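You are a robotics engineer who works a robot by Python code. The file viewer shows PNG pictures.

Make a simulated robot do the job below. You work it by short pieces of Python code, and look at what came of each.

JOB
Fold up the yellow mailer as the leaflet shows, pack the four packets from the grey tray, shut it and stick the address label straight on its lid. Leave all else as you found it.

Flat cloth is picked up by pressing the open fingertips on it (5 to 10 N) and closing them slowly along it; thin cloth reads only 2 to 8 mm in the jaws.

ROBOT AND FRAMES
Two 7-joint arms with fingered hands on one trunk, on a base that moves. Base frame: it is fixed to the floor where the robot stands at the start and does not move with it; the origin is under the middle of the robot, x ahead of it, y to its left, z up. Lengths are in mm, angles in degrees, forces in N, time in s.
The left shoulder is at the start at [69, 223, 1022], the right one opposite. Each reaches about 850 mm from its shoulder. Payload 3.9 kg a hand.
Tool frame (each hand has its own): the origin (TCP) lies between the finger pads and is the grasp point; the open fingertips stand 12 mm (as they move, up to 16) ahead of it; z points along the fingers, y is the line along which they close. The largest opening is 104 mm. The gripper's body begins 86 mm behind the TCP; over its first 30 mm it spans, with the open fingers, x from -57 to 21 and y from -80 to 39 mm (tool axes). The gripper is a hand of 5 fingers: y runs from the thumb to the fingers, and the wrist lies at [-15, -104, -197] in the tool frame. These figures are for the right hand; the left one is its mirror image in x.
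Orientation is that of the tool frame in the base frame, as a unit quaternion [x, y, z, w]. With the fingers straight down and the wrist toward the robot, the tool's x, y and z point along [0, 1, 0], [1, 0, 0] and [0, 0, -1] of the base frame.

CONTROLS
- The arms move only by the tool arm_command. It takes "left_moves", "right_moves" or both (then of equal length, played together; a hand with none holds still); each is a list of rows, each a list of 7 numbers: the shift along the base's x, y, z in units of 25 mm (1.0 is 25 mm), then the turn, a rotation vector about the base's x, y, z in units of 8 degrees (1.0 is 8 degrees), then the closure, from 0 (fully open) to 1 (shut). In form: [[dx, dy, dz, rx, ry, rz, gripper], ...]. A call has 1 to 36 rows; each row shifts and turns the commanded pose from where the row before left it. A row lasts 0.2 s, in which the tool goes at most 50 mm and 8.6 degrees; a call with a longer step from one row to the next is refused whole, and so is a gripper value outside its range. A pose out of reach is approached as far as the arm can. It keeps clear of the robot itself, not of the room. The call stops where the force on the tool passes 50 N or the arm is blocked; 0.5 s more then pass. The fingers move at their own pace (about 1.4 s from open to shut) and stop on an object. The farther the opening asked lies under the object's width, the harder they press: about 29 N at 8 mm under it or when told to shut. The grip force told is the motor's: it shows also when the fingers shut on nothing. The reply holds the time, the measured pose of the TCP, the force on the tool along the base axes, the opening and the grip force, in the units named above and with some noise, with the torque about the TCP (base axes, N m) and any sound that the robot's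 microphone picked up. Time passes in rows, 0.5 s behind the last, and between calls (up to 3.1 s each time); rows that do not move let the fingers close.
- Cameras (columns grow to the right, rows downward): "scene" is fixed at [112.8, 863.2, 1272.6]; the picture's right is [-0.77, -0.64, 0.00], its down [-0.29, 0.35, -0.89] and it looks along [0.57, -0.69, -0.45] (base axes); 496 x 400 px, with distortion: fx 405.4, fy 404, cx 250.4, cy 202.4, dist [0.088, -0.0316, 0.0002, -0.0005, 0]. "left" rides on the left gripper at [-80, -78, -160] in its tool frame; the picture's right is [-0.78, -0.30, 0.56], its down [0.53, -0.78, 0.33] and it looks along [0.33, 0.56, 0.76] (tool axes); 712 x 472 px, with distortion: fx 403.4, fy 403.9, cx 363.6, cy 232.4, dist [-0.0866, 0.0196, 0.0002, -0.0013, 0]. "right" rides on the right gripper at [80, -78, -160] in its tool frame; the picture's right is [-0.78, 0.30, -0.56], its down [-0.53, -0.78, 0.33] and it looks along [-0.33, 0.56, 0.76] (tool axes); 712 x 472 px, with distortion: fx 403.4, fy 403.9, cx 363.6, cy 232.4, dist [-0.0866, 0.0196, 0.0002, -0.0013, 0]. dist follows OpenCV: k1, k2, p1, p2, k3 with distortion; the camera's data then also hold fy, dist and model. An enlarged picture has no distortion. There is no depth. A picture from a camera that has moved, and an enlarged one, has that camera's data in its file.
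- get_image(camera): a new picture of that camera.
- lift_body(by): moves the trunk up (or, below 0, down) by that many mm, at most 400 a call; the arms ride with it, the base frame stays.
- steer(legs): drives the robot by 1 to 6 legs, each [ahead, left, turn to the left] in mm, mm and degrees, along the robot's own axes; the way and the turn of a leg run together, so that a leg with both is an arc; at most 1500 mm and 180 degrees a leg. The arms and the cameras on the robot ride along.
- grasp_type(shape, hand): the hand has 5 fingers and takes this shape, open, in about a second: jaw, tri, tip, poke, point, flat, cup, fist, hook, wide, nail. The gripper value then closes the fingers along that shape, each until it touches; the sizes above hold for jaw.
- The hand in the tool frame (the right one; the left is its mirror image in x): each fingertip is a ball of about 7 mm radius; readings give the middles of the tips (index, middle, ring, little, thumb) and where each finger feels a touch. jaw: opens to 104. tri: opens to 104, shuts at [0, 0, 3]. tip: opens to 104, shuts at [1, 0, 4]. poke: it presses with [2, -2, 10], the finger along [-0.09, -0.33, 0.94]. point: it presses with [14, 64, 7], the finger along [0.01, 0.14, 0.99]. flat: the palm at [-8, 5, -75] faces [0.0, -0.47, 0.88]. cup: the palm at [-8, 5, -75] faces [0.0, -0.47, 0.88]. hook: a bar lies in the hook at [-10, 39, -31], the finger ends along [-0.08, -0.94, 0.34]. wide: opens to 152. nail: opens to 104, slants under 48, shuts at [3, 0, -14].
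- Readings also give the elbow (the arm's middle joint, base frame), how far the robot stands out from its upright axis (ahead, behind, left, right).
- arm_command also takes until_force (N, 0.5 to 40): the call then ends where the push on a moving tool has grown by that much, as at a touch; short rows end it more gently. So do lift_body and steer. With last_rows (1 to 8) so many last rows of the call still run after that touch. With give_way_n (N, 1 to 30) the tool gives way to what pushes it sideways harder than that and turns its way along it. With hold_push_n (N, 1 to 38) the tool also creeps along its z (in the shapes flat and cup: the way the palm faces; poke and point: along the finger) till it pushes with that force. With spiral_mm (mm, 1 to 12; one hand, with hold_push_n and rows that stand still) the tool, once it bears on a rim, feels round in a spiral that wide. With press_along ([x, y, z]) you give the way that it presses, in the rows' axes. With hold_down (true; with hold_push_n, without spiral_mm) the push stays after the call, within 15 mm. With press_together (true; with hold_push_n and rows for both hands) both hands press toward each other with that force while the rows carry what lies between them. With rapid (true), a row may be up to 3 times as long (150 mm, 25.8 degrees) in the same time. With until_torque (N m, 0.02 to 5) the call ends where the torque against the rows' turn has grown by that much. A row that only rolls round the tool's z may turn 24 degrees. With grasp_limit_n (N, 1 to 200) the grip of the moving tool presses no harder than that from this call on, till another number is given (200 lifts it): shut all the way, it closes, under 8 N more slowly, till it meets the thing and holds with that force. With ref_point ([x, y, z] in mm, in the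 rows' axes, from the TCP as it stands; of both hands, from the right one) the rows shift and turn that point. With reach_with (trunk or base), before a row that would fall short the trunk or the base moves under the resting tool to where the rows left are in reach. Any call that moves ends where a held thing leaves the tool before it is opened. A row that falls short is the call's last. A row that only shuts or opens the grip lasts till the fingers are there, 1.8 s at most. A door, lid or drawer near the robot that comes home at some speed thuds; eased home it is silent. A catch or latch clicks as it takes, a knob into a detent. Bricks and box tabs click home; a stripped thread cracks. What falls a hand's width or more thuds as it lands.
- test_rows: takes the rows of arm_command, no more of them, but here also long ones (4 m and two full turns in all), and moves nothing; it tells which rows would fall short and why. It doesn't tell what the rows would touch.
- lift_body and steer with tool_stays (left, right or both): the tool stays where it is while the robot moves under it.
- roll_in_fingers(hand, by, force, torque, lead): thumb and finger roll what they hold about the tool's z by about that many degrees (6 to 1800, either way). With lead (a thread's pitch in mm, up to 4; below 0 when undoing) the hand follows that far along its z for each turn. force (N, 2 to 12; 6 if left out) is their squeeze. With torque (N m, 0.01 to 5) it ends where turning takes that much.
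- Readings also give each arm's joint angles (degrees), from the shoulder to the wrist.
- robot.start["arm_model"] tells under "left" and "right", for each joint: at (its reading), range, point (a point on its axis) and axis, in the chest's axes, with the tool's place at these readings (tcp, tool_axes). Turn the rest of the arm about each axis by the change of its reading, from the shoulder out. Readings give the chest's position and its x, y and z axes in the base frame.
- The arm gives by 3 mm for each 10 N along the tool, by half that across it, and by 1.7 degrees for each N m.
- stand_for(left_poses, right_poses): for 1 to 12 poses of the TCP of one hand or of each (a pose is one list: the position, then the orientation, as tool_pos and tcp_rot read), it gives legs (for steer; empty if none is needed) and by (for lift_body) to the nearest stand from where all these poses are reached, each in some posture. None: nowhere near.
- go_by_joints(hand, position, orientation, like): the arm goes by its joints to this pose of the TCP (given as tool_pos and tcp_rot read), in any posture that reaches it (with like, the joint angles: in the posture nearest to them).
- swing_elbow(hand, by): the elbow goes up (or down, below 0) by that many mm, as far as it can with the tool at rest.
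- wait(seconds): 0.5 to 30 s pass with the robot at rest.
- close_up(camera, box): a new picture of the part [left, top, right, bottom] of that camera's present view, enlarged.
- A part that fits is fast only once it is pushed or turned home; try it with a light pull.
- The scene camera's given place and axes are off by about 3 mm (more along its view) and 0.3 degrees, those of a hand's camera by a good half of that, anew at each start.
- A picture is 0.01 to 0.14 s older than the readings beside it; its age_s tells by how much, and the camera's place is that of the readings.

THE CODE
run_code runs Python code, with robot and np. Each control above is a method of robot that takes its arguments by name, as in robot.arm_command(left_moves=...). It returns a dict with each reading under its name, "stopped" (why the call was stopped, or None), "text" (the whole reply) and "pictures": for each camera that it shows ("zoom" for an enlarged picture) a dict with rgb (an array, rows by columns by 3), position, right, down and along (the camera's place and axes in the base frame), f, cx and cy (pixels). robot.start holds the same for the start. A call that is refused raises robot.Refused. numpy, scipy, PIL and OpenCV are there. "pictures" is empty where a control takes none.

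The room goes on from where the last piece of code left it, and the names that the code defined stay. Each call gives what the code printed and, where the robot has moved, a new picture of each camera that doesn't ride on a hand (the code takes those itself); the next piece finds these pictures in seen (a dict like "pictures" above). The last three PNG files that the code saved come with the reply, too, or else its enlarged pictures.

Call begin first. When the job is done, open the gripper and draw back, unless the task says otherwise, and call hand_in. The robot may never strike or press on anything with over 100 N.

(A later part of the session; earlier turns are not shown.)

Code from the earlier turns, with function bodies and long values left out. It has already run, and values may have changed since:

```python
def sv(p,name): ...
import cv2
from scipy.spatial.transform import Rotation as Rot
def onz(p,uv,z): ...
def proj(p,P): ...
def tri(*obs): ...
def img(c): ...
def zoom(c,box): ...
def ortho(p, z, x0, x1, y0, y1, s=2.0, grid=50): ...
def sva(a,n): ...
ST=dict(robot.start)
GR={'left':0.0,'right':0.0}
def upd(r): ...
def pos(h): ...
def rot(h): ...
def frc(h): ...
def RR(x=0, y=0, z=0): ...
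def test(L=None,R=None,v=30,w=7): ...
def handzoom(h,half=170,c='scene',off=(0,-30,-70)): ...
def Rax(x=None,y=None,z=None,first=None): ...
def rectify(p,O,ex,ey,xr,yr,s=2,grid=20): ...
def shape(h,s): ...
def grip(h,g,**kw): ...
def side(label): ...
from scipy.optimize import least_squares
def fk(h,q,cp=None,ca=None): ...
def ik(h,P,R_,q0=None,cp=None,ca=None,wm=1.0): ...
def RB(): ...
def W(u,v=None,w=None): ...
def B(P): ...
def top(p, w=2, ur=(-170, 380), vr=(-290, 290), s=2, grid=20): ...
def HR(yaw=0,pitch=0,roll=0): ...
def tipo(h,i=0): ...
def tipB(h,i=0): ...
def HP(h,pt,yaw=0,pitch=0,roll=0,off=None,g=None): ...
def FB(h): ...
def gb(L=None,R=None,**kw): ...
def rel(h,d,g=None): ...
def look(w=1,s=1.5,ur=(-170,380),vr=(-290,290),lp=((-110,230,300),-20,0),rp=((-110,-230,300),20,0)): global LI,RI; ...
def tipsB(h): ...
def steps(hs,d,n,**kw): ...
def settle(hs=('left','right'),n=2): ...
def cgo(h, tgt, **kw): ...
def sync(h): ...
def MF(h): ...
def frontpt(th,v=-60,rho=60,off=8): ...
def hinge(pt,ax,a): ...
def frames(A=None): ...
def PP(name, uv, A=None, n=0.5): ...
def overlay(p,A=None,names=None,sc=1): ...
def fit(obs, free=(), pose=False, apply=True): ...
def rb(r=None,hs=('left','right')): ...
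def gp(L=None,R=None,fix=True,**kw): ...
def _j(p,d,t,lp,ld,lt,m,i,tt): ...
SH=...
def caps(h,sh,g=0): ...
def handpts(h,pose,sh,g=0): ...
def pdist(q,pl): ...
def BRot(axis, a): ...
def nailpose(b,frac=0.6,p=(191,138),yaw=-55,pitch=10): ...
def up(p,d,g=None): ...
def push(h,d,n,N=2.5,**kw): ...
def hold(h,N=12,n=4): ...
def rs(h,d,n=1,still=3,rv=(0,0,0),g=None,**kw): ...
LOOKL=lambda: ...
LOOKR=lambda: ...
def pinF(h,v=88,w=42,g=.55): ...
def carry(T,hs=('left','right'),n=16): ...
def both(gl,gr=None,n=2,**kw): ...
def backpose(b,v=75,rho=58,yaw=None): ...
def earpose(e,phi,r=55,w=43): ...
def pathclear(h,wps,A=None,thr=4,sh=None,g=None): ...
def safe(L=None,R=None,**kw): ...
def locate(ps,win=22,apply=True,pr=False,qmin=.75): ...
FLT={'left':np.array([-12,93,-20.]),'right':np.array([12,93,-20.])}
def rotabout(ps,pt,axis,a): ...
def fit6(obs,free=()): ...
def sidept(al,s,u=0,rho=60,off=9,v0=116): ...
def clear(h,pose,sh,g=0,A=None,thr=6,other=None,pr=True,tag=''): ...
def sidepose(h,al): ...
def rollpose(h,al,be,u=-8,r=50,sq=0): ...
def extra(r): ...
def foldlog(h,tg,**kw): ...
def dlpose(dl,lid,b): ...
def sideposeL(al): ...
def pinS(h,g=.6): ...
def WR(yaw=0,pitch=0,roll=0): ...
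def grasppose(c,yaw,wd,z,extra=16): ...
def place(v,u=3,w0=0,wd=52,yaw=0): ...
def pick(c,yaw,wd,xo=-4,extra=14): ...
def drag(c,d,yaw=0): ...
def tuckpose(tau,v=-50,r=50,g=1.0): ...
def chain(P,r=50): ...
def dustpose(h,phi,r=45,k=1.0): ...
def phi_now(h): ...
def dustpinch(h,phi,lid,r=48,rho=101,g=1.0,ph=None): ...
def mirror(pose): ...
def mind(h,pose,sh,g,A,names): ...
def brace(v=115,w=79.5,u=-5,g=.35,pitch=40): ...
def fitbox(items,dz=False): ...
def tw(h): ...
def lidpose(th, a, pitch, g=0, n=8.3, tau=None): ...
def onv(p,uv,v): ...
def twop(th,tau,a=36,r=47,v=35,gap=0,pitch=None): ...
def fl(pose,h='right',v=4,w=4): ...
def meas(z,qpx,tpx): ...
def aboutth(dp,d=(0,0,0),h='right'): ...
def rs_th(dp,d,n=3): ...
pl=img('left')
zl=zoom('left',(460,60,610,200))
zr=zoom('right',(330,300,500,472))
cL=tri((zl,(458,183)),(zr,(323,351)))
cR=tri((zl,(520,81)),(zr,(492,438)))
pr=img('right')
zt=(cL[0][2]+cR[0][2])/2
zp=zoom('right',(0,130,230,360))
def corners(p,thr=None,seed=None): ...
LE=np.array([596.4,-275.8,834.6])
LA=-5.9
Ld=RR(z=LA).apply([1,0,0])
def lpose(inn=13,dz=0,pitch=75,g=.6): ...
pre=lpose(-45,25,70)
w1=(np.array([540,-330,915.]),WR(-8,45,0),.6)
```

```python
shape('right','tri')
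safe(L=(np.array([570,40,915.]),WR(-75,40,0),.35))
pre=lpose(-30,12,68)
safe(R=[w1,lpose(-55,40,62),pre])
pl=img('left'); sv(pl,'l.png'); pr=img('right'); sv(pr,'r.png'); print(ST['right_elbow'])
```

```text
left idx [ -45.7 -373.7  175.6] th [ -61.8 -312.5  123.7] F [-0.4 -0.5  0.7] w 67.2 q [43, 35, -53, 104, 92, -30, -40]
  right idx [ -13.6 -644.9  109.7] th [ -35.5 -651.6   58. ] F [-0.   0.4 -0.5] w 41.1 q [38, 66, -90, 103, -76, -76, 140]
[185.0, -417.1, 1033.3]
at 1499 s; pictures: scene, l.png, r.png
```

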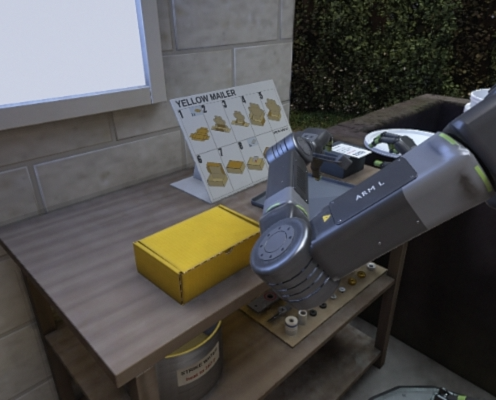

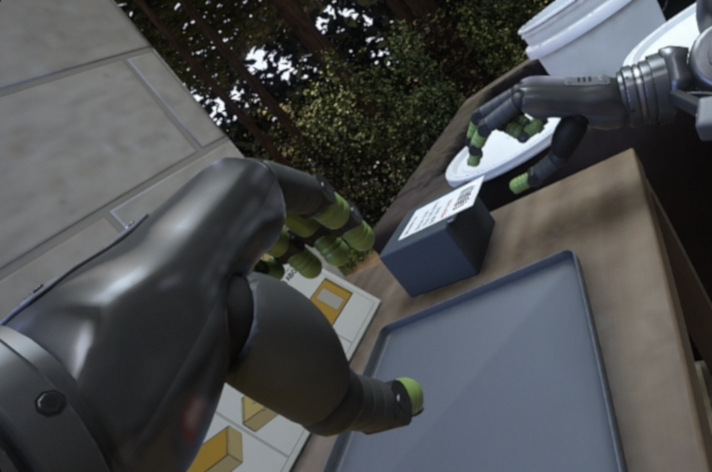

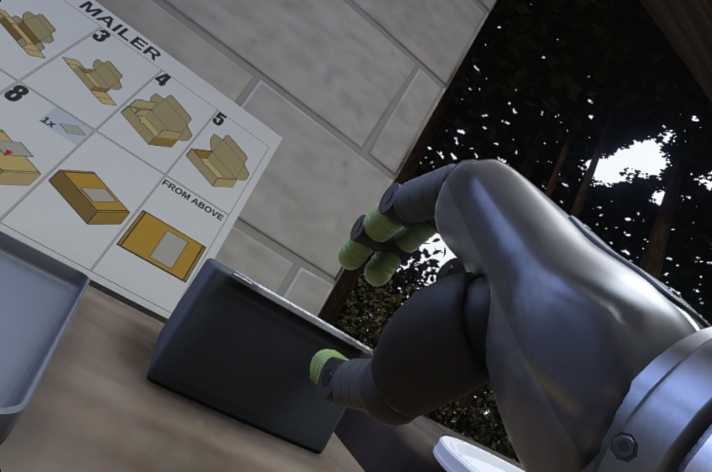

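```python
def labpts(E=LE,a=LA,tilt=0):
    Rw=RR(z=a)*RR(y=tilt); return np.array([E+Rw.apply(x) for x in((0,38,0),(0,-38,0),(114.5,-38,0),(114.5,38,0))])
def drawpoly(p,P,col=(255,0,0)):
    o=p['rgb'].copy(); uv=proj(p,P); cv2.polylines(o,[(uv*16).astype(np.int32)],True,col,1,cv2.LINE_AA,4); return o
z=zoom('right',(200,220,400,400)); sva(drawpoly(z,labpts()),'z0.png')
gp(R=lpose(-15,0,71))
r=gb(R=lpose(13,0,71),until_force=2.5); settle(['right'])
print(pos('right')-lpose(13,0,71)[0],FB('right'))
zl=zoom('left',(400,100,600,250)); sva(drawpoly(zl,labpts()),'zl.png'); pl=img('left'); sv(pl,'l.png')
```

```text
right idx [  -0.6 -645.4   98.7] th [ -19.6 -652.4   45.9] F [-0.2 -0.1 -0.4] w 41.1 q [37, 61, -90, 96, -79, -78, 144]
  right idx [  25.9 -646.3   96.5] th [   6.6 -653.4   43.8] F [-0.1  0.5 -0.4] w 41.1 q [39, 59, -88, 92, -78, -74, 145]
[-1.6 -0.1 -1.7] [-0.3  0.1  0.5]
at 1503 s; pictures: scene, z0.png, zl.png, l.png
```

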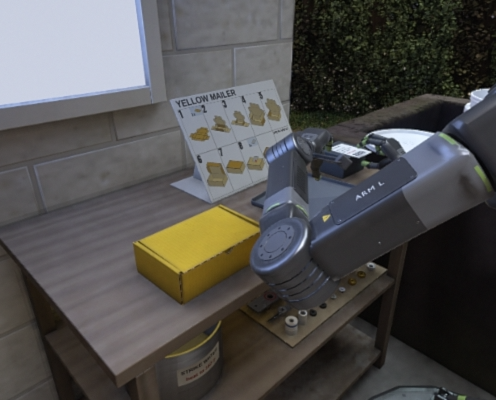

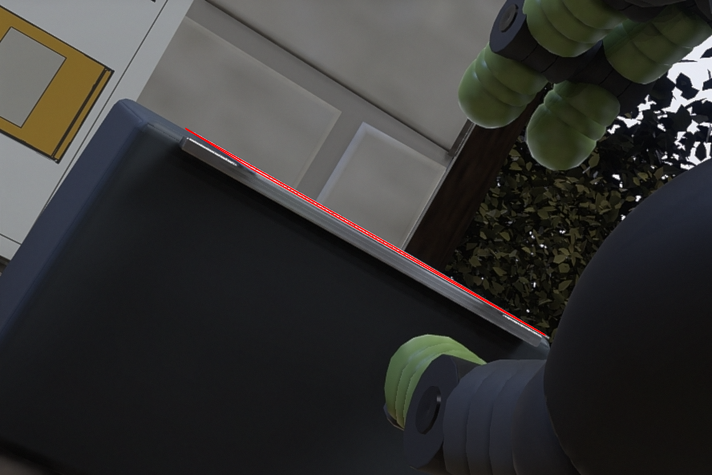

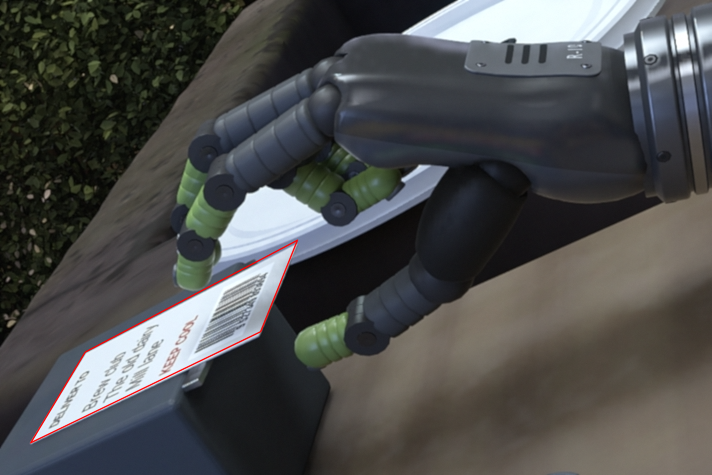

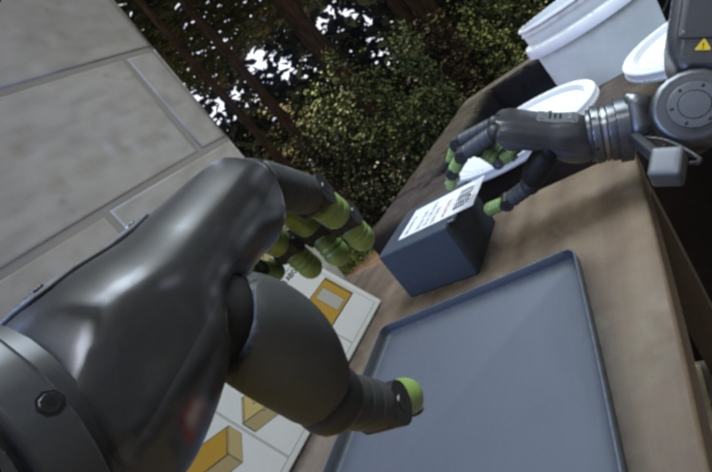

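```python
t=lpose(13,0,77,.6)
r=gb(R=t,until_force=3); gp(R=t)
r=upd(robot.arm_command(right_moves=[[0,0,0,0,0,0,.7],[0,0,0,0,0,0,.8],[0,0,0,0,0,0,.85],[0,0,0,0,0,0,.85],[0,0,0,0,0,0,.85]],grasp_limit_n=7)); GR['right']=.85
def tipW(h,i): return pos(h)+rot(h).apply(ST[h+'_fingertips'][i])
for i in (0,1,4): d=RR(z=-LA).apply(tipW('right',i)-LE); print(i,d.round(1))
print(FB('right'),ST['right_gripper_width'],ST['right_gripper_force'])
zl=zoom('left',(420,130,560,240)); sva(zl['rgb'],'zl.png'); z=zoom('right',(240,220,420,380)); sva(z['rgb'],'z0.png')
```

```text
right idx [  25.  -646.9   99.5] th [  11.3 -654.3   45.1] F [1.  0.2 1.2] w 41.1 q [38, 56, -88, 86, -83, -79, 148]
  right idx [  24.1 -645.7  100.2] th [  10.3 -652.6   45.8] F [-0.2 -0.3 -0.3] w 41.1 q [38, 56, -88, 86, -83, -79, 149]
0 [16.7 10.1 16.4]
1 [17.  -9.1 15.2]
4 [  8.    0.7 -12.8]
[-0.4 -0.  -0.3] 15.3 0.1
at 1508 s; pictures: scene, zl.png, z0.png
```

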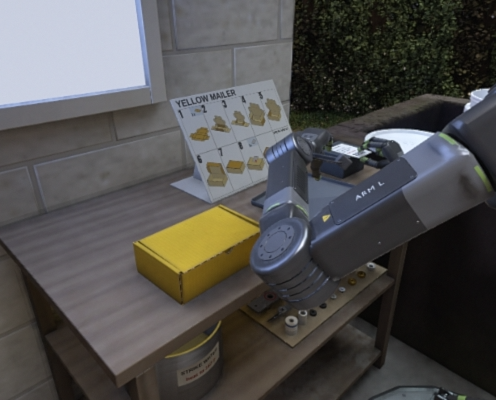

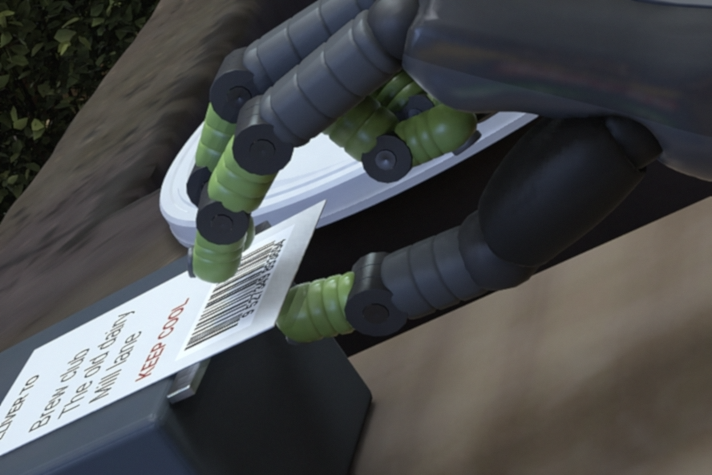

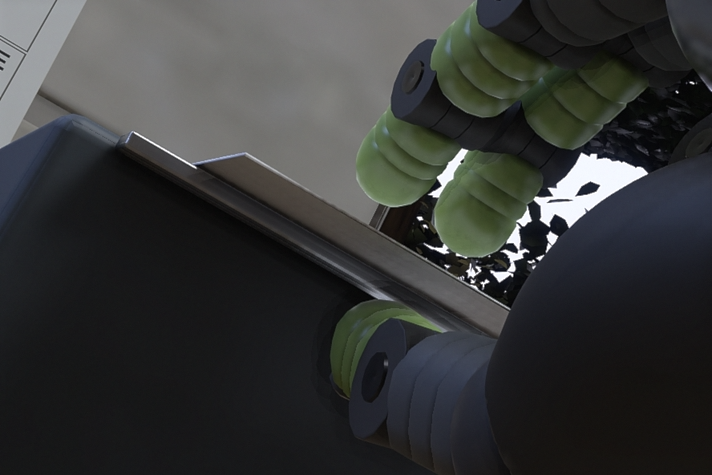

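```python
r=rs('right',(1.2,0,-1.2),n=1,still=1)
r=upd(robot.arm_command(right_moves=[[0,0,0,0,0,0,.9],[0,0,0,0,0,0,.95],[0,0,0,0,0,0,1]]+[[0,0,0,0,0,0,1]]*6,grasp_limit_n=7)); GR['right']=1.
for i in (0,1,4): d=RR(z=-LA).apply(tipW('right',i)-LE); print(i,d.round(1))
print(MF('right'),ST['right_gripper_width'],ST['right_gripper_force'],ST.get('right_touch'),extra(r))
zl=zoom('left',(390,130,560,260)); sva(drawpoly(zl,labpts()),'zl.png'); z=zoom('right',(240,220,420,380)); sva(z['rgb'],'z0.png')
```

```text
r idx [  24.6 -644.5   88.9] th [  15.8 -653.8   59.6] F [-0.1  0.1 -0.6] o [ 0.9  0.1 -0.3] None  []
0 [15.6  8.9  7.1]
1 [16.  -9.6  6.6]
4 [11.6 -0.5 -4.2]
[-0.   0.1  0. ] 3.9 7.2 [[8.4, 0.9, 4.0], [-8.9, 0.8, 3.6], None, None, [-0.2, 0.0, -0.6]] []
at 1512 s; pictures: scene, zl.png, z0.png
```

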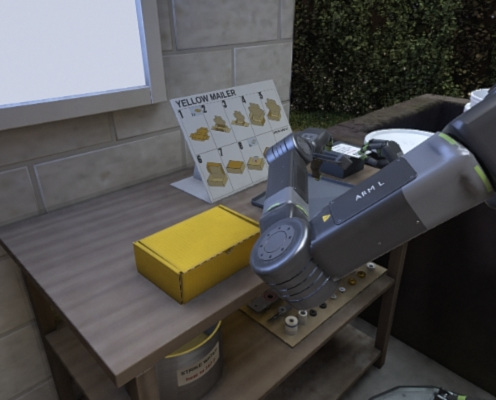

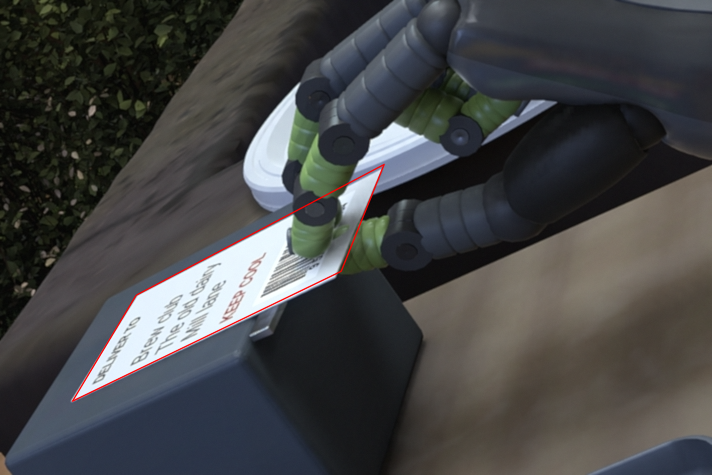

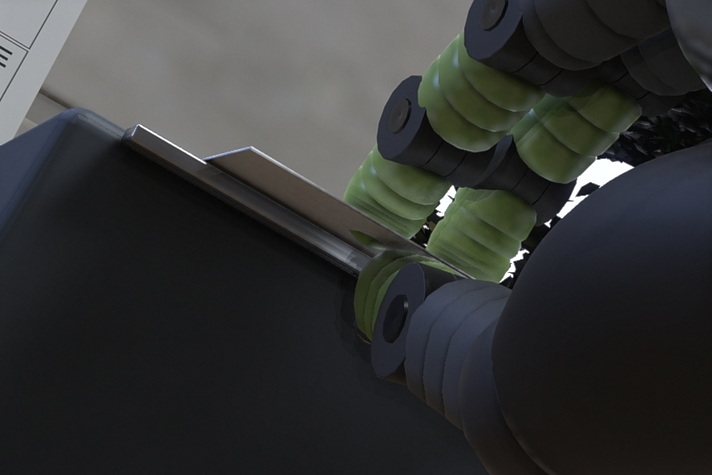

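```python
def rw(h,d,n=1,still=3,rv=(0,0,0),**kw):
    ST.pop(h+'_touch',None); d=np.array(d,float)/n/25; rv=np.array(rv,float)/n/8; g=float(GR[h])
    r=upd(robot.arm_command(**{h+'_moves':[[*map(float,d),*map(float,rv),g]]*n+[[0,0,0,0,0,0,g]]*still},**kw))
    print(pos(h).round(1),'F',MF(h) if still>1 else FB(h),'w',ST[h+'_gripper_width'],'gf',ST[h+'_gripper_force'],ST.get(h+'_touch'),r['stopped'] or '',extra(r)); return r
for k in range(3):
    r=rw('right',-Ld*3+[0,0,1],n=2)
    if r['stopped'] or np.linalg.norm(MF('right'))>5: break
zl=zoom('left',(390,130,560,260)); sva(drawpoly(zl,labpts()),'zl.png'); z=zoom('right',(240,220,420,380)); sva(z['rgb'],'z0.png')
```

```text
[ 603.4 -277.4  838.2] F [-0.1  0.3  0.4] w 3.9 gf 6.5 [[8.2, 0.2, 4.4], [-8.4, 0.3, 3.9], None, None, [-0.4, 0.6, 0.0]]  []
[ 601.4 -276.   837.3] F [ 0.  -0.  -0.1] w 3.9 gf 7.0 [[7.8, 1.2, 4.6], [-9.4, 1.5, 3.7], None, None, [0.1, 0.6, 1.0]]  []
[ 599.1 -276.2  838. ] F [-0.2 -0.2  0.3] w 3.9 gf 7.2 [[8.2, 0.9, 4.7], [-8.5, 2.0, 3.7], None, None, [-0.1, 0.0, 1.2]]  []
at 1515 s; pictures: scene, zl.png, z0.png
```

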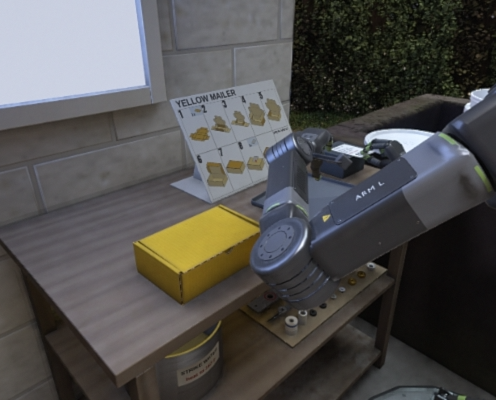

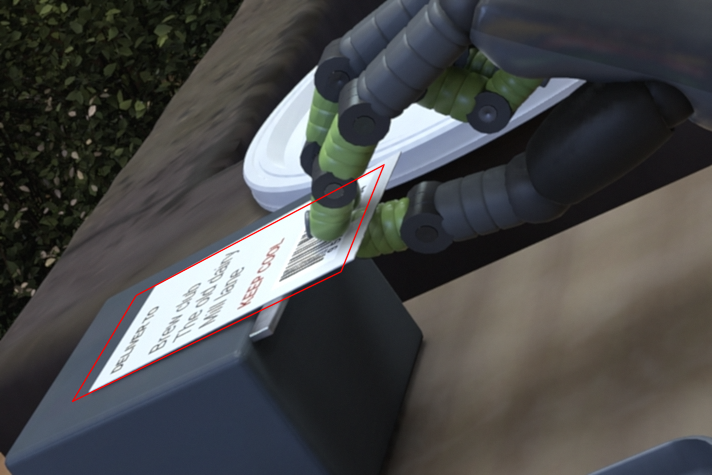

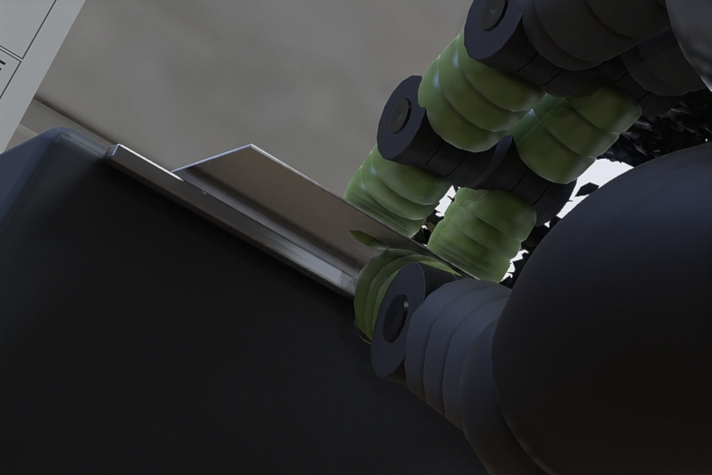

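```python
r=rw('right',-Ld*25+[0,0,14],n=8)
zl=zoom('left',(390,100,590,260)); sva(zl['rgb'],'zl0.png')
r=rw('right',-Ld*25+[0,0,35],n=10)
zl=zoom('left',(390,80,590,240)); sva(zl['rgb'],'zl.png'); pr=img('right'); sv(pr,'r.png')
```

```text
[ 574.1 -273.4  854.6] F [0.2 0.3 0. ] w 3.7 gf 6.9 [[7.8, 1.7, 3.2], [-9.2, 1.2, 2.4], None, None, [-0.3, 0.4, 1.3]]  []
[ 548.5 -271.2  888.3] F [-0.1 -0.2  0.5] w 3.8 gf 6.7 [[8.9, 1.2, 3.0], [-8.9, 0.5, 1.8], None, None, [-0.3, -0.4, 1.9]]  []
at 1520 s; pictures: scene, zl0.png, zl.png, r.png
```

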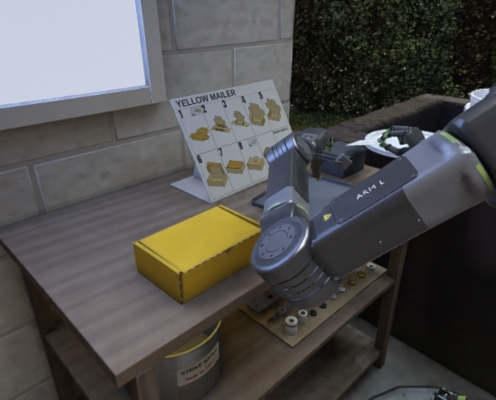

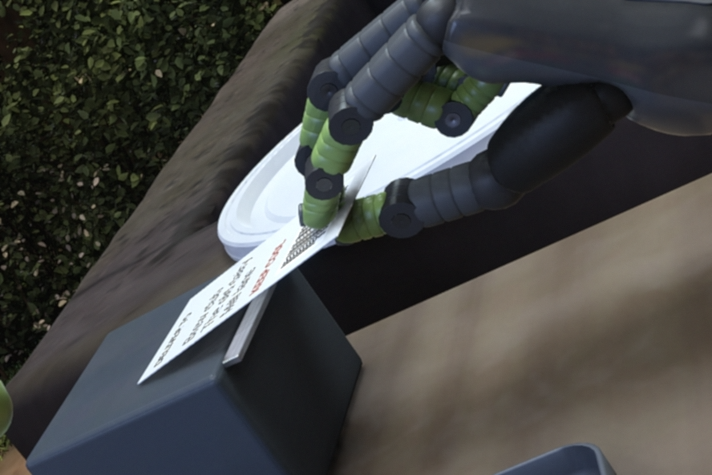

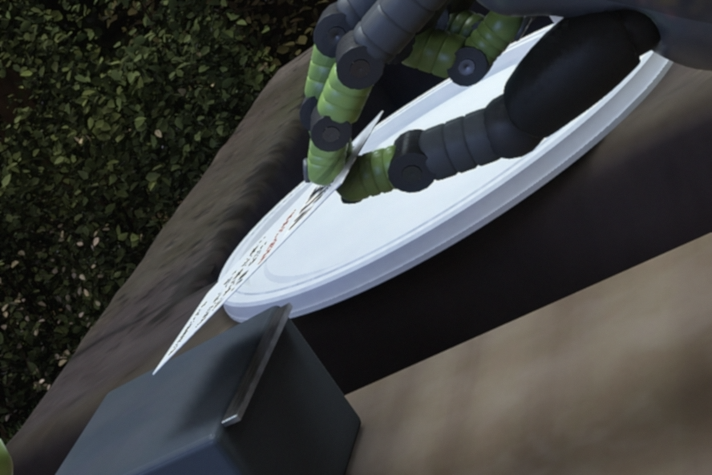

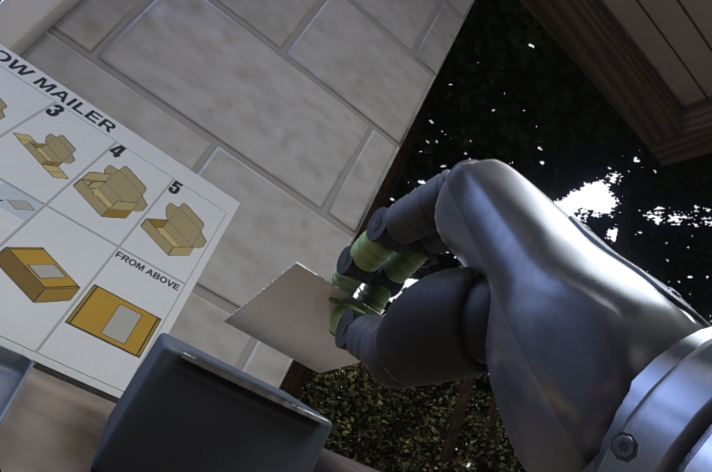

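```python
r=rw('right',[0,20,55],n=10)
pl=img('left'); sv(pl,'l.png')
zr=zoom('right',(200,240,400,400)); sva(zr['rgb'],'zr.png')
print(ST['right_elbow'],ST['left_elbow'],pos('left'))
```

```text
[ 547.3 -250.9  945.3] F [-0.1  0.3  0.2] w 3.8 gf 6.3 [[9.5, 1.1, 3.0], [-9.3, 0.1, 1.5], None, None, [-0.4, -0.3, 1.9]]  []
[168.7, -430.0, 1064.2] [348.4, 481.4, 957.7] [568.3  40.3 915.4]
at 1523 s; pictures: scene, l.png, zr.png
```

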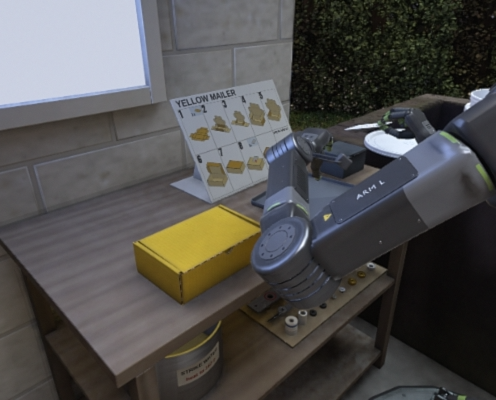

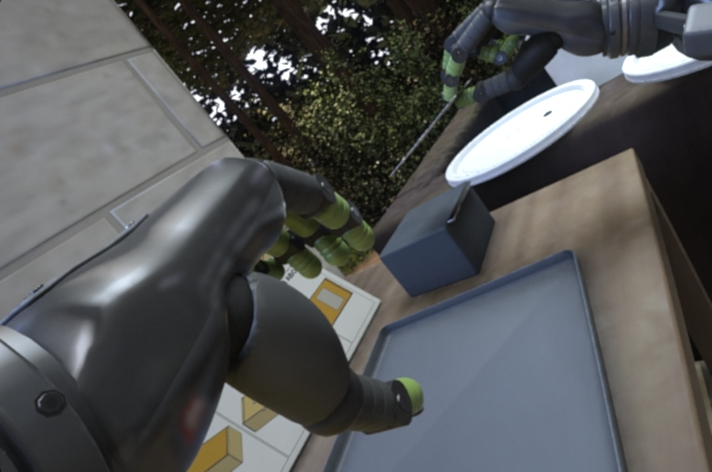

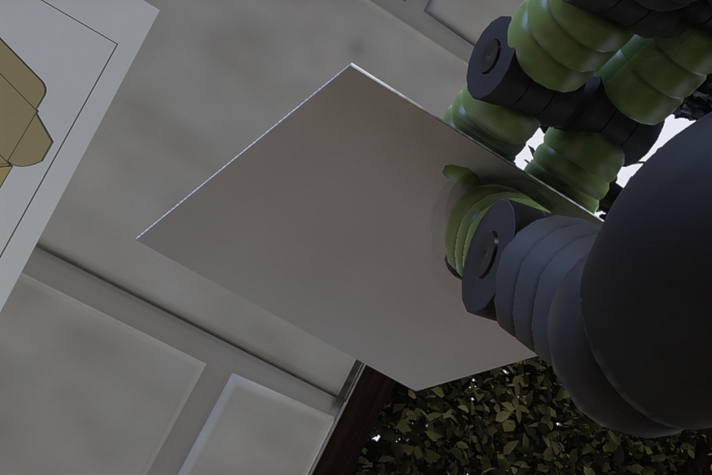

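```python
zl=zoom('left',(370,60,520,190)); sva(zl['rgb'],'zl.png')
def labP(x,h='right'):
    Rw=RR(z=x[3])*RR(y=x[4])*RR(x=x[5]); return np.array([x[:3]+Rw.apply(c) for c in((0,38,0),(0,-38,0),(114.5,-38,0),(114.5,38,0))])
def dline(P,p,a,b,uv):
    q=proj(p,P[[a,b]]); d=q[1]-q[0]; d/=np.linalg.norm(d); return (np.array(uv)-q[0])@np.array([-d[1],d[0]])
def f(x):
    P=labP(x); uv=proj(zr,P); ul=proj(pl,P)
    return np.r_[uv[0]-(352,63),uv[3]-(136,238),uv[2]-(417,391),dline(P,zr,0,1,(600,218)),dline(P,zr,1,2,(535,357)),(ul[3]-(391,175))*2]
s=least_squares(f,np.r_[pos('right')+[-10,0,5],-6,26,0]); print(s.x.round(1),f(s.x).round(1))
Pt=rot('right').inv().apply(labP(s.x)-pos('right')); print(Pt.round(1)); LT=Pt
sva(drawpoly(zl,labP(s.x)),'zl.png'); sva(drawpoly(zr,labP(s.x)),'zr.png')
```

```text
[ 538.7 -249.5  946.2   -8.1   15.9    1.2] [ 0.1 -0.2  0.   0.8 -0.4 -0.2 -0.3 -0.3 -0.2 -1.9]
[[ 38.5   0.1  -7.2]
 [-37.4  -2.2 -10.1]
 [-41.7  -8.1 104.2]
 [ 34.3  -5.8 107.1]]
at 1523 s; pictures: zl.png, zr.png
```

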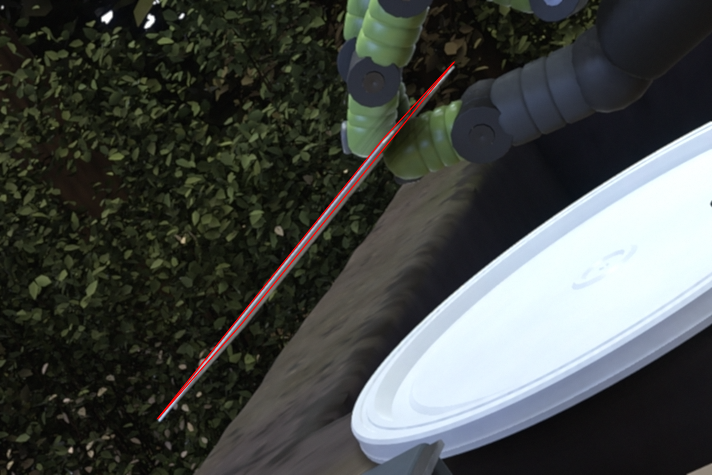

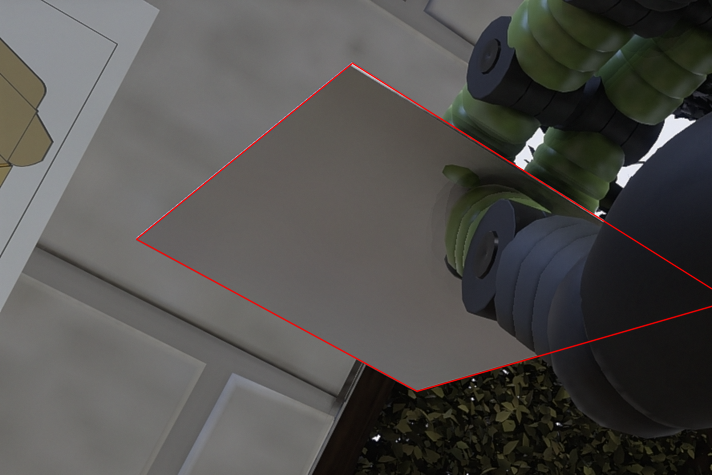

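```python
safe(L=(np.array([570,200,950.]),WR(-65,30,0),.35))
r=upd(robot.steer(legs=[[-15,330,0]])); print(r['stopped'],ST['robot x, y, heading'],pos('right'),pos('left'),ST['right_gripper_width'],ST.get('right_touch'))
pl=img('left'); sva(overlay(pl,None,['lid','F','SL','SR2','SL2']),'l.png'); zr=zoom('right',(200,240,400,400)); sva(drawpoly(zr,pos('right')+rot('right').apply(LT)),'zr.png')
```

```text
> right_touch: [[7.8, 1.5, 2.7], [-9.8, 1.2, 2.9], -, -, [0.0, 0.0, 2.2]]
  left idx [ -49.2 -213.9  205.2] th [ -79.9 -149.5  164.9] F [ 0.1 -0.1  0.1] w 67.2 q [41, 60, -44, 116, 96, -35, -30]
None [117.6, 433.9, -3.9] [558.4  80.7 944.4] [579.5 533.  950.6] 1.1 [[8.3, 1.0, 3.2], [-9.2, 1.3, 2.5], None, None, [-0.1, -0.6, 2.5]]
at 1529 s; pictures: scene, l.png, zr.png
```

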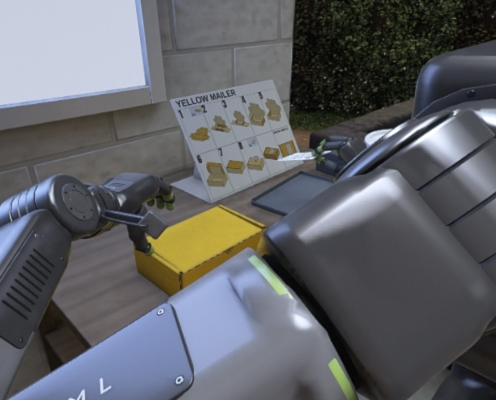

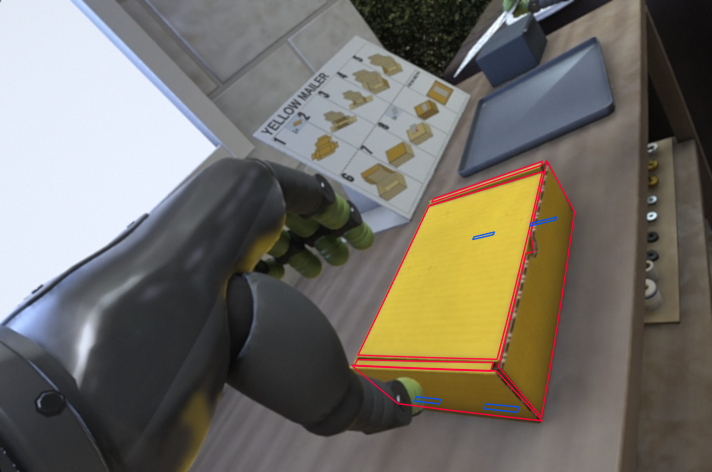

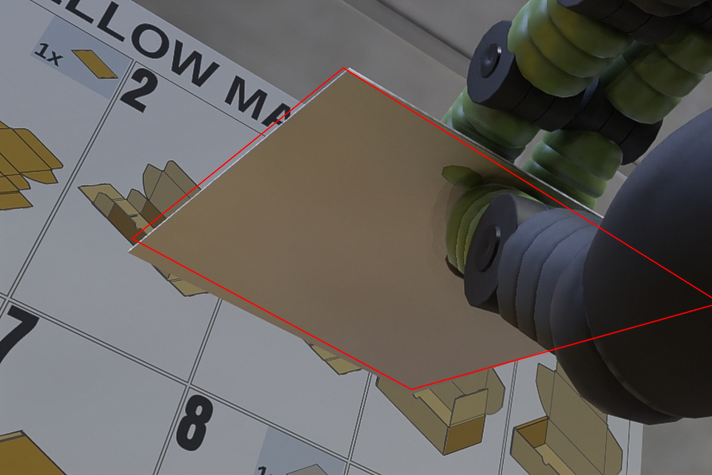

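```python
zb=zoom('left',(330,140,610,430)); sva(top(zb,72,(-100,100),(-140,140),3,10),'t.png')
def lidw(u): return 72.3-(74-u)*4.0/144.5
def labpose(tilt,clr=0,uc=0,vc=-20.4,LT_=None,da=0):
    # pose of right hand so that the label is tilted far-end-down by tilt, far edge clr above its final place
    T=LT if LT_ is None else LT_
    ex=(T[2]+T[3]-T[0]-T[1]); ex/=np.linalg.norm(ex); ey=(T[0]+T[3]-T[1]-T[2]); ey-=ex*(ey@ex); ey/=np.linalg.norm(ey); Rl=Rot.from_matrix(np.c_[ex,ey,np.cross(ex,ey)])
    Rw=RB()*RR(z=da)*RR(y=tilt); R_=Rw*Rl.inv(); far=(T[2]+T[3])/2
    return (W((uc+57.25,vc,lidw(57)+clr))-R_.apply(far),R_,1.)
for tilt,clr in ((18,30),(18,0),(20,0),(22,0)):
    p=labpose(tilt,clr); q,e,mg=ik('right',p[0],p[1]); print(tilt,clr,B(p[0]),q.round(),round(e,1),round(mg)); clear('right',p,'tri',1,thr=25)
test(R=[labpose(18,70),labpose(18,30),labpose(18,0),up(labpose(18,0),(0,0,-8)),up(labpose(18,0),(-50,0,0))])
```

```text
18 30 [-43.  -20.6 136. ] [ 39.  26. -88. 101. -75. -82. 103.] 0.0 33
 right tri | 
18 0 [-43.  -20.6 106. ] [ 37.  24. -88.  95. -78. -82. 108.] 0.0 33
 right tri | F:th1 11o, lid:th1 17o, T:th1 17o
20 0 [-41.8 -20.6 109.5] [ 38.  25. -88.  98. -75. -82. 106.] 0.0 33
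 right tri | F:th1 16o, lid:th1 21o, T:th1 21o
22 0 [-40.4 -20.6 112.9] [ 39.  26. -88. 100. -72. -81. 104.] 0.0 34
 right tri | F:th1 20o
every row is in reach
right fingertips at the last pose, as now bent (base frame): [[558.0, 370.0, 873.0], [558.0, 353.0, 873.0], [487.0, 340.0, 881.0], [482.0, 328.0, 882.0], [554.0, 362.0, 863.0]]
at 1529 s; pictures: scene, t.png
```

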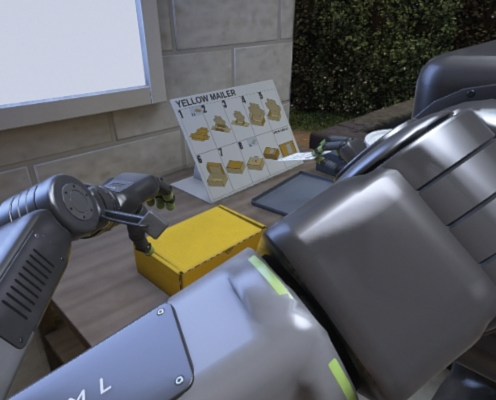

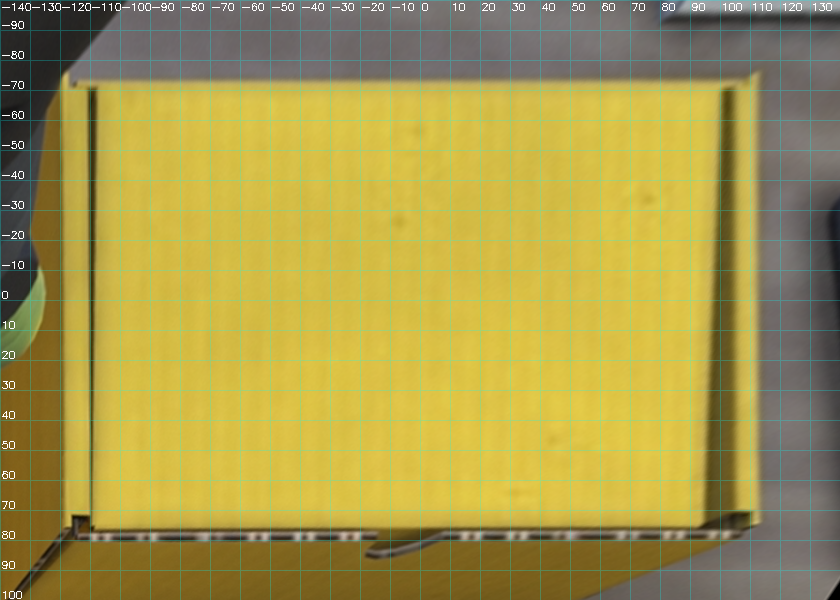

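```python
safe(R=[labpose(18,75),labpose(18,20)],v=12)
pl=img('left'); P=pos('right')+rot('right').apply(LT)
sva(drawpoly(pl,P),'l.png'); zr=zoom('right',(190,230,410,410)); sva(drawpoly(zr,P),'zr.png'); print([B(x) for x in P])
```

```text
> right_touch: [[9.0, 1.1, 3.8], [-7.8, 0.2, 2.4], -, -, [0.3, 0.0, 2.7]]
  right idx [-40.1 -11.5 131. ] th [-43.6 -21.2 120.3] F [-0.5 -0.3  0. ] w 0.7 q [38, 26, -88, 100, -77, -82, 105]
[array([-52.6,  17.2, 127.6]), array([-52.7, -58.8, 127.5]), array([ 56.2, -59. ,  92.3]), array([56.4, 17. , 92.4])]
at 1537 s; pictures: scene, l.png, zr.png
```

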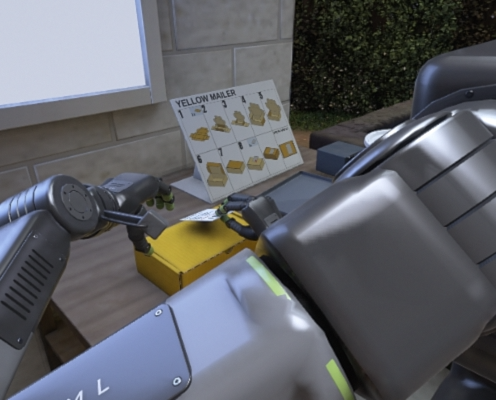

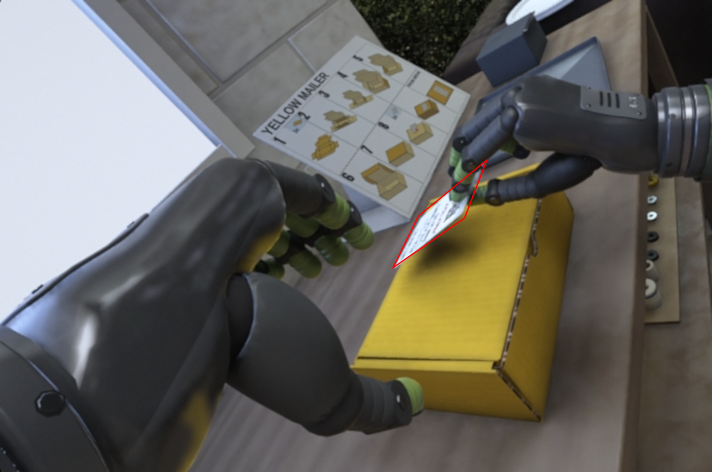

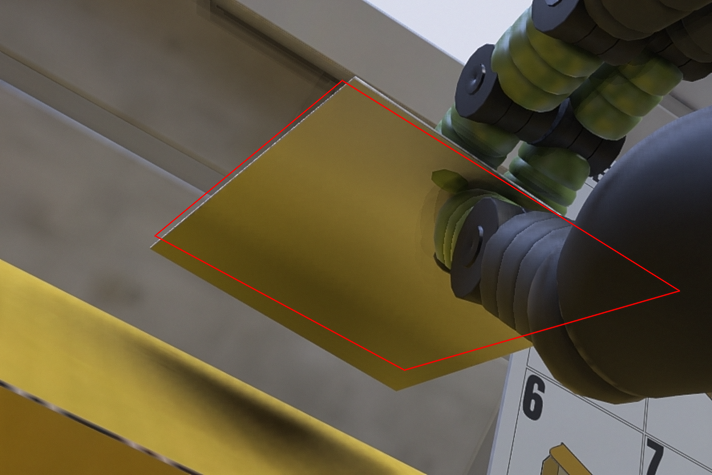

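```python
zl=zoom('left',(370,140,520,290)); sva(zl['rgb'],'zl.png'); zr=zoom('right',(190,230,410,410)); sva(zr['rgb'],'zr.png'); print(proj(zl,P).round())
```

```text
[[413. 246.]
 [484.  64.]
 [267. 241.]
 [188. 401.]]
at 1537 s; pictures: zl.png, zr.png
```

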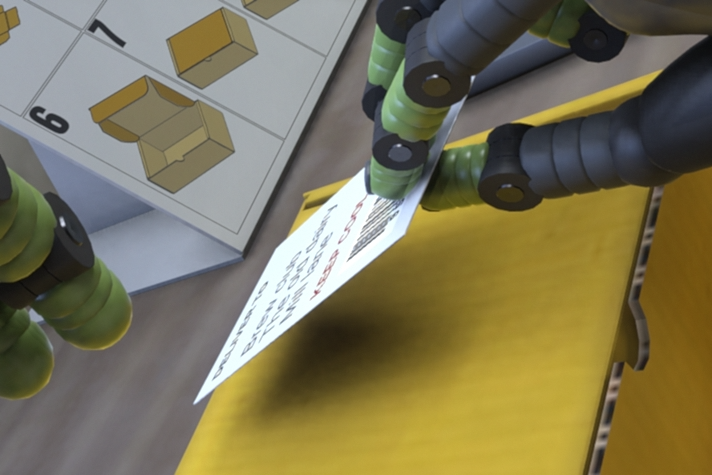

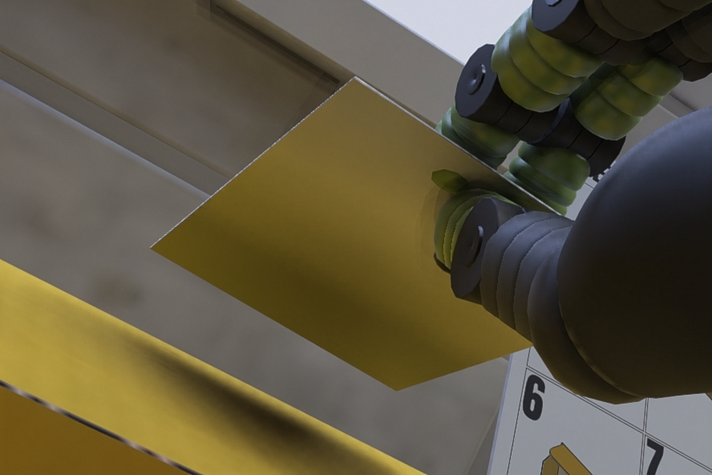

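```python
ol={0:(406,234),3:(194,404),2:(276,248)}; orr={0:(355,76),3:(150,247),2:(397,390)}
for k in (0,3,2): X,e=tri((zl,ol[k]),(zr,orr[k])); print(k,B(X),e)
def f(x):
    P=labP(x); uv=proj(zr,P); ul=proj(zl,P)
    return np.r_[np.ravel([uv[k]-orr[k] for k in orr]),np.ravel([ul[k]-ol[k] for k in ol]),dline(P,zr,0,1,(560,214)),dline(P,zr,1,2,(533,348))]
s=least_squares(f,np.r_[pos('right')+[-10,0,5],-5,20,0]); print(s.x.round(1),f(s.x).round(1))
LT=rot('right').inv().apply(labP(s.x)-pos('right')); print(LT.round(1)); print([B(x) for x in labP(s.x)])
```

```text
0 [-51.4  15.  129.9] [0.4, 0.4]
3 [56.3 16.2 89.6] [0.3, 0.3]
2 [ 56.5 -60.2  87.1] [0.3, 0.3]
[595.1 357.1 890.3  -4.4  20.5   2.3] [ 1.5  0.4  1.5 -0.5  0.1  0.2 -0.3  2.   0.6  0.4  1.2  1.5 -0.4 -1.9]
[[ 36.3   2.5  -6.5]
 [-39.5  -2.5  -8.8]
 [-42.3 -13.4 105.1]
 [ 33.5  -8.5 107.4]]
[array([-51.2,  15. , 129.7]), array([-51.5, -60.9, 126.9]), array([ 55.8, -59.7,  86.9]), array([56. , 16.2, 89.7])]
at 1537 s; pictures: none, as the robot has not moved
```

```python
VC=-18.7
pdown=up(labpose(19,0,vc=VC),(-2,0,-7),1.)
print(B(pdown[0])); clear('right',pdown,'tri',1,thr=25)
def fpress(u,v,h=0,yaw=-90,pitch=14): return HP('left',(u,v,lidw(u)+7+h),yaw,pitch,0,off=FLT['left'],g=0)
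for yaw in (-90,-100,-80):
    p=fpress(36,VC,0,yaw); q,e,mg=ik('left',p[0],p[1]); P_,r_,N=handpts('left',p,'flat',0)
    print(yaw,q.round(),round(e,1),round(mg),[P_[[i for i,n in enumerate(N) if n==f+'2'][-1]].round(0).tolist() for f in('idx','mid','ring','lit','th')])
    clear('left',p,'flat',0,thr=12,other=('right',pdown,'tri',1))
test(L=[fpress(36,VC+70,60),fpress(36,VC,25),fpress(36,VC,0)])
```

```text
[-45.7 -16.8 100.2]
 right tri | F:th1 5o, lid:th1 11o, T:th1 11o
-90 [ 63.  11. -52.  36. 100. -73. -85.] 0.0 34 [[36.0, -19.0, 78.0], [59.0, -30.0, 76.0], [80.0, -18.0, 75.0], [103.0, 7.0, 80.0], [6.0, 24.0, 95.0]]
 left flat | B:ring2 -1o, lid:mid2 -3o
-100 [  73.   -1.  -51.    7.  100.  -81. -105.] 11.5 5 [[36.0, -19.0, 78.0], [57.0, -33.0, 76.0], [79.0, -26.0, 75.0], [107.0, -5.0, 80.0], [14.0, 28.0, 95.0]]
 left flat | B:ring2 -1o, lid:mid2 -3o
-80 [ 57.  20. -55.  57.  98. -61. -67.] 0.0 43 [[36.0, -19.0, 78.0], [61.0, -25.0, 76.0], [79.0, -11.0, 75.0], [97.0, 19.0, 80.0], [-1.0, 18.0, 95.0]]
 left flat | B:ring2 -1o, lid:mid2 -3o
every row is in reach
left fingertips at the last pose, as now bent (base frame): [[693.0, 397.0, 805.0], [710.0, 395.0, 805.0], [726.0, 395.0, 809.0], [742.0, 395.0, 822.0], [706.0, 477.0, 786.0]]
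at 1537 s; pictures: scene
```

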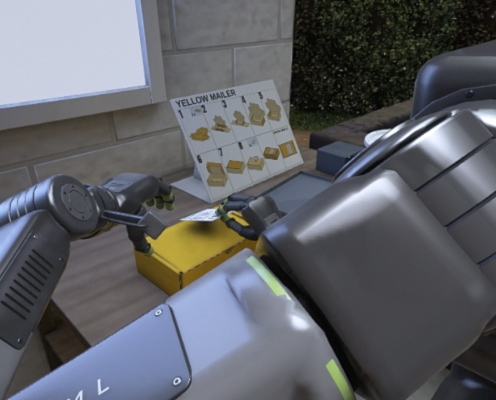

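```python
shape('left','flat')
gp(R=labpose(19,5,vc=VC),v=3)
zl=zoom('left',(370,160,520,310)); zr=zoom('right',(190,230,410,410)); P=pos('right')+rot('right').apply(LT)
goal=np.array([W((u,v,lidw(u))) for u,v in((-57.25,VC+38),(-57.25,VC-38),(57.25,VC-38),(57.25,VC+38))])
o=drawpoly(zl,goal,(0,0,255)); sva(drawpoly({**zl,'rgb':o},P),'zl.png'); o=drawpoly(zr,goal,(0,0,255)); sva(drawpoly({**zr,'rgb':o},P),'zr.png'); print([B(x) for x in P])
```

```text
> right_touch: [[8.5, 0.1, 3.4], [-8.2, 1.0, 3.3], -, -, [-0.3, 0.0, 3.6]]
  right idx [-41.1  -6.4 116.5] th [-44.3 -16.6 106.1] F [ 0.  -0.1  0. ] w 0.7 q [38, 24, -89, 96, -80, -82, 106]
[array([-52.4,  19.9, 114. ]), array([-52. , -56.1, 114.1]), array([ 56. , -55.6,  76.2]), array([55.7, 20.4, 76.1])]
at 1540 s; pictures: scene, zl.png, zr.png
```

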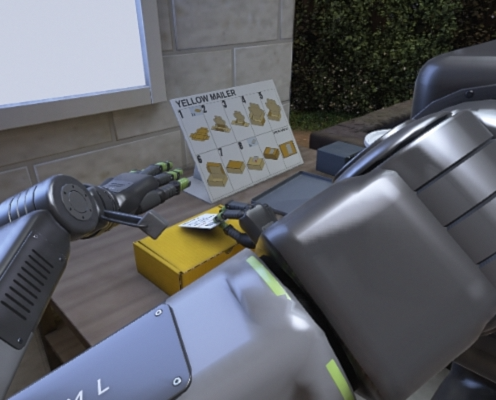

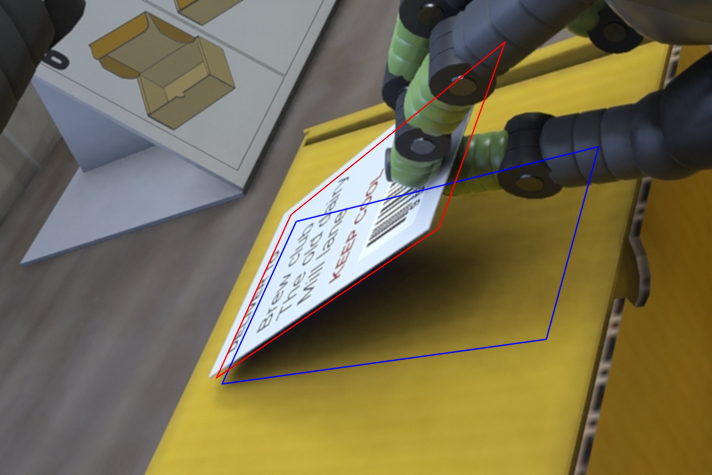

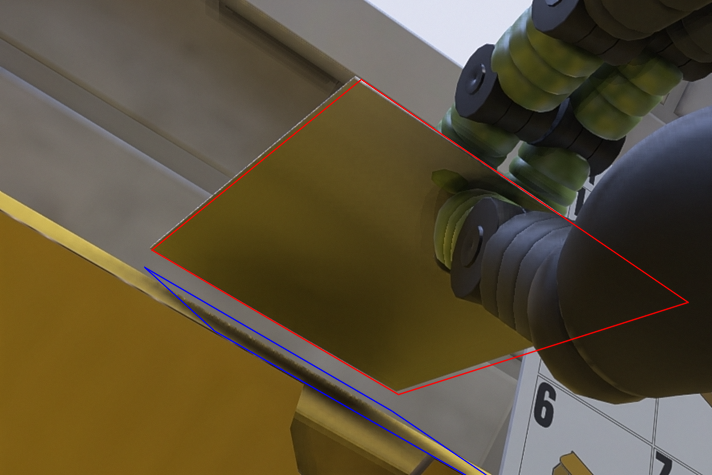

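```python
r=rs('right',(0,-.5,-5),n=4,still=2)
zl0=zoom('left',(370,160,520,310)); sva(drawpoly(zl0,goal,(0,0,255)),'zl0.png')
r=rs('right',(-1.8,0,-6),n=4,still=2); print(B(pos('right')))
zl=zoom('left',(370,160,520,310)); sva(drawpoly(zl,goal,(0,0,255)),'zl.png'); zr=zoom('right',(190,230,410,410)); sva(zr['rgb'],'zr.png')
```

```text
r idx [-38.1  -7.7 113.5] th [-42.8 -16.7 102.5] F [-0.  -0.   0.3] o [ 0.3 -0.1  1. ] [[8.2, 1.1, 3.1], [-8.1, 0.0, 3.2], None, None, [0.0, -0.1, 3.9]]  []
r idx [-39.8  -7.7 107.2] th [-44.5 -16.6  95.3] F [-0.   0.5 -0.3] o [-0.1 -0.7  0.4] [[7.8, 1.2, 2.8], [-8.1, 0.1, 3.2], None, None, [0.6, -0.1, 2.0]]  []
[-45.3 -16.4 101.4]
at 1543 s; pictures: scene, zl0.png, zl.png, zr.png
```

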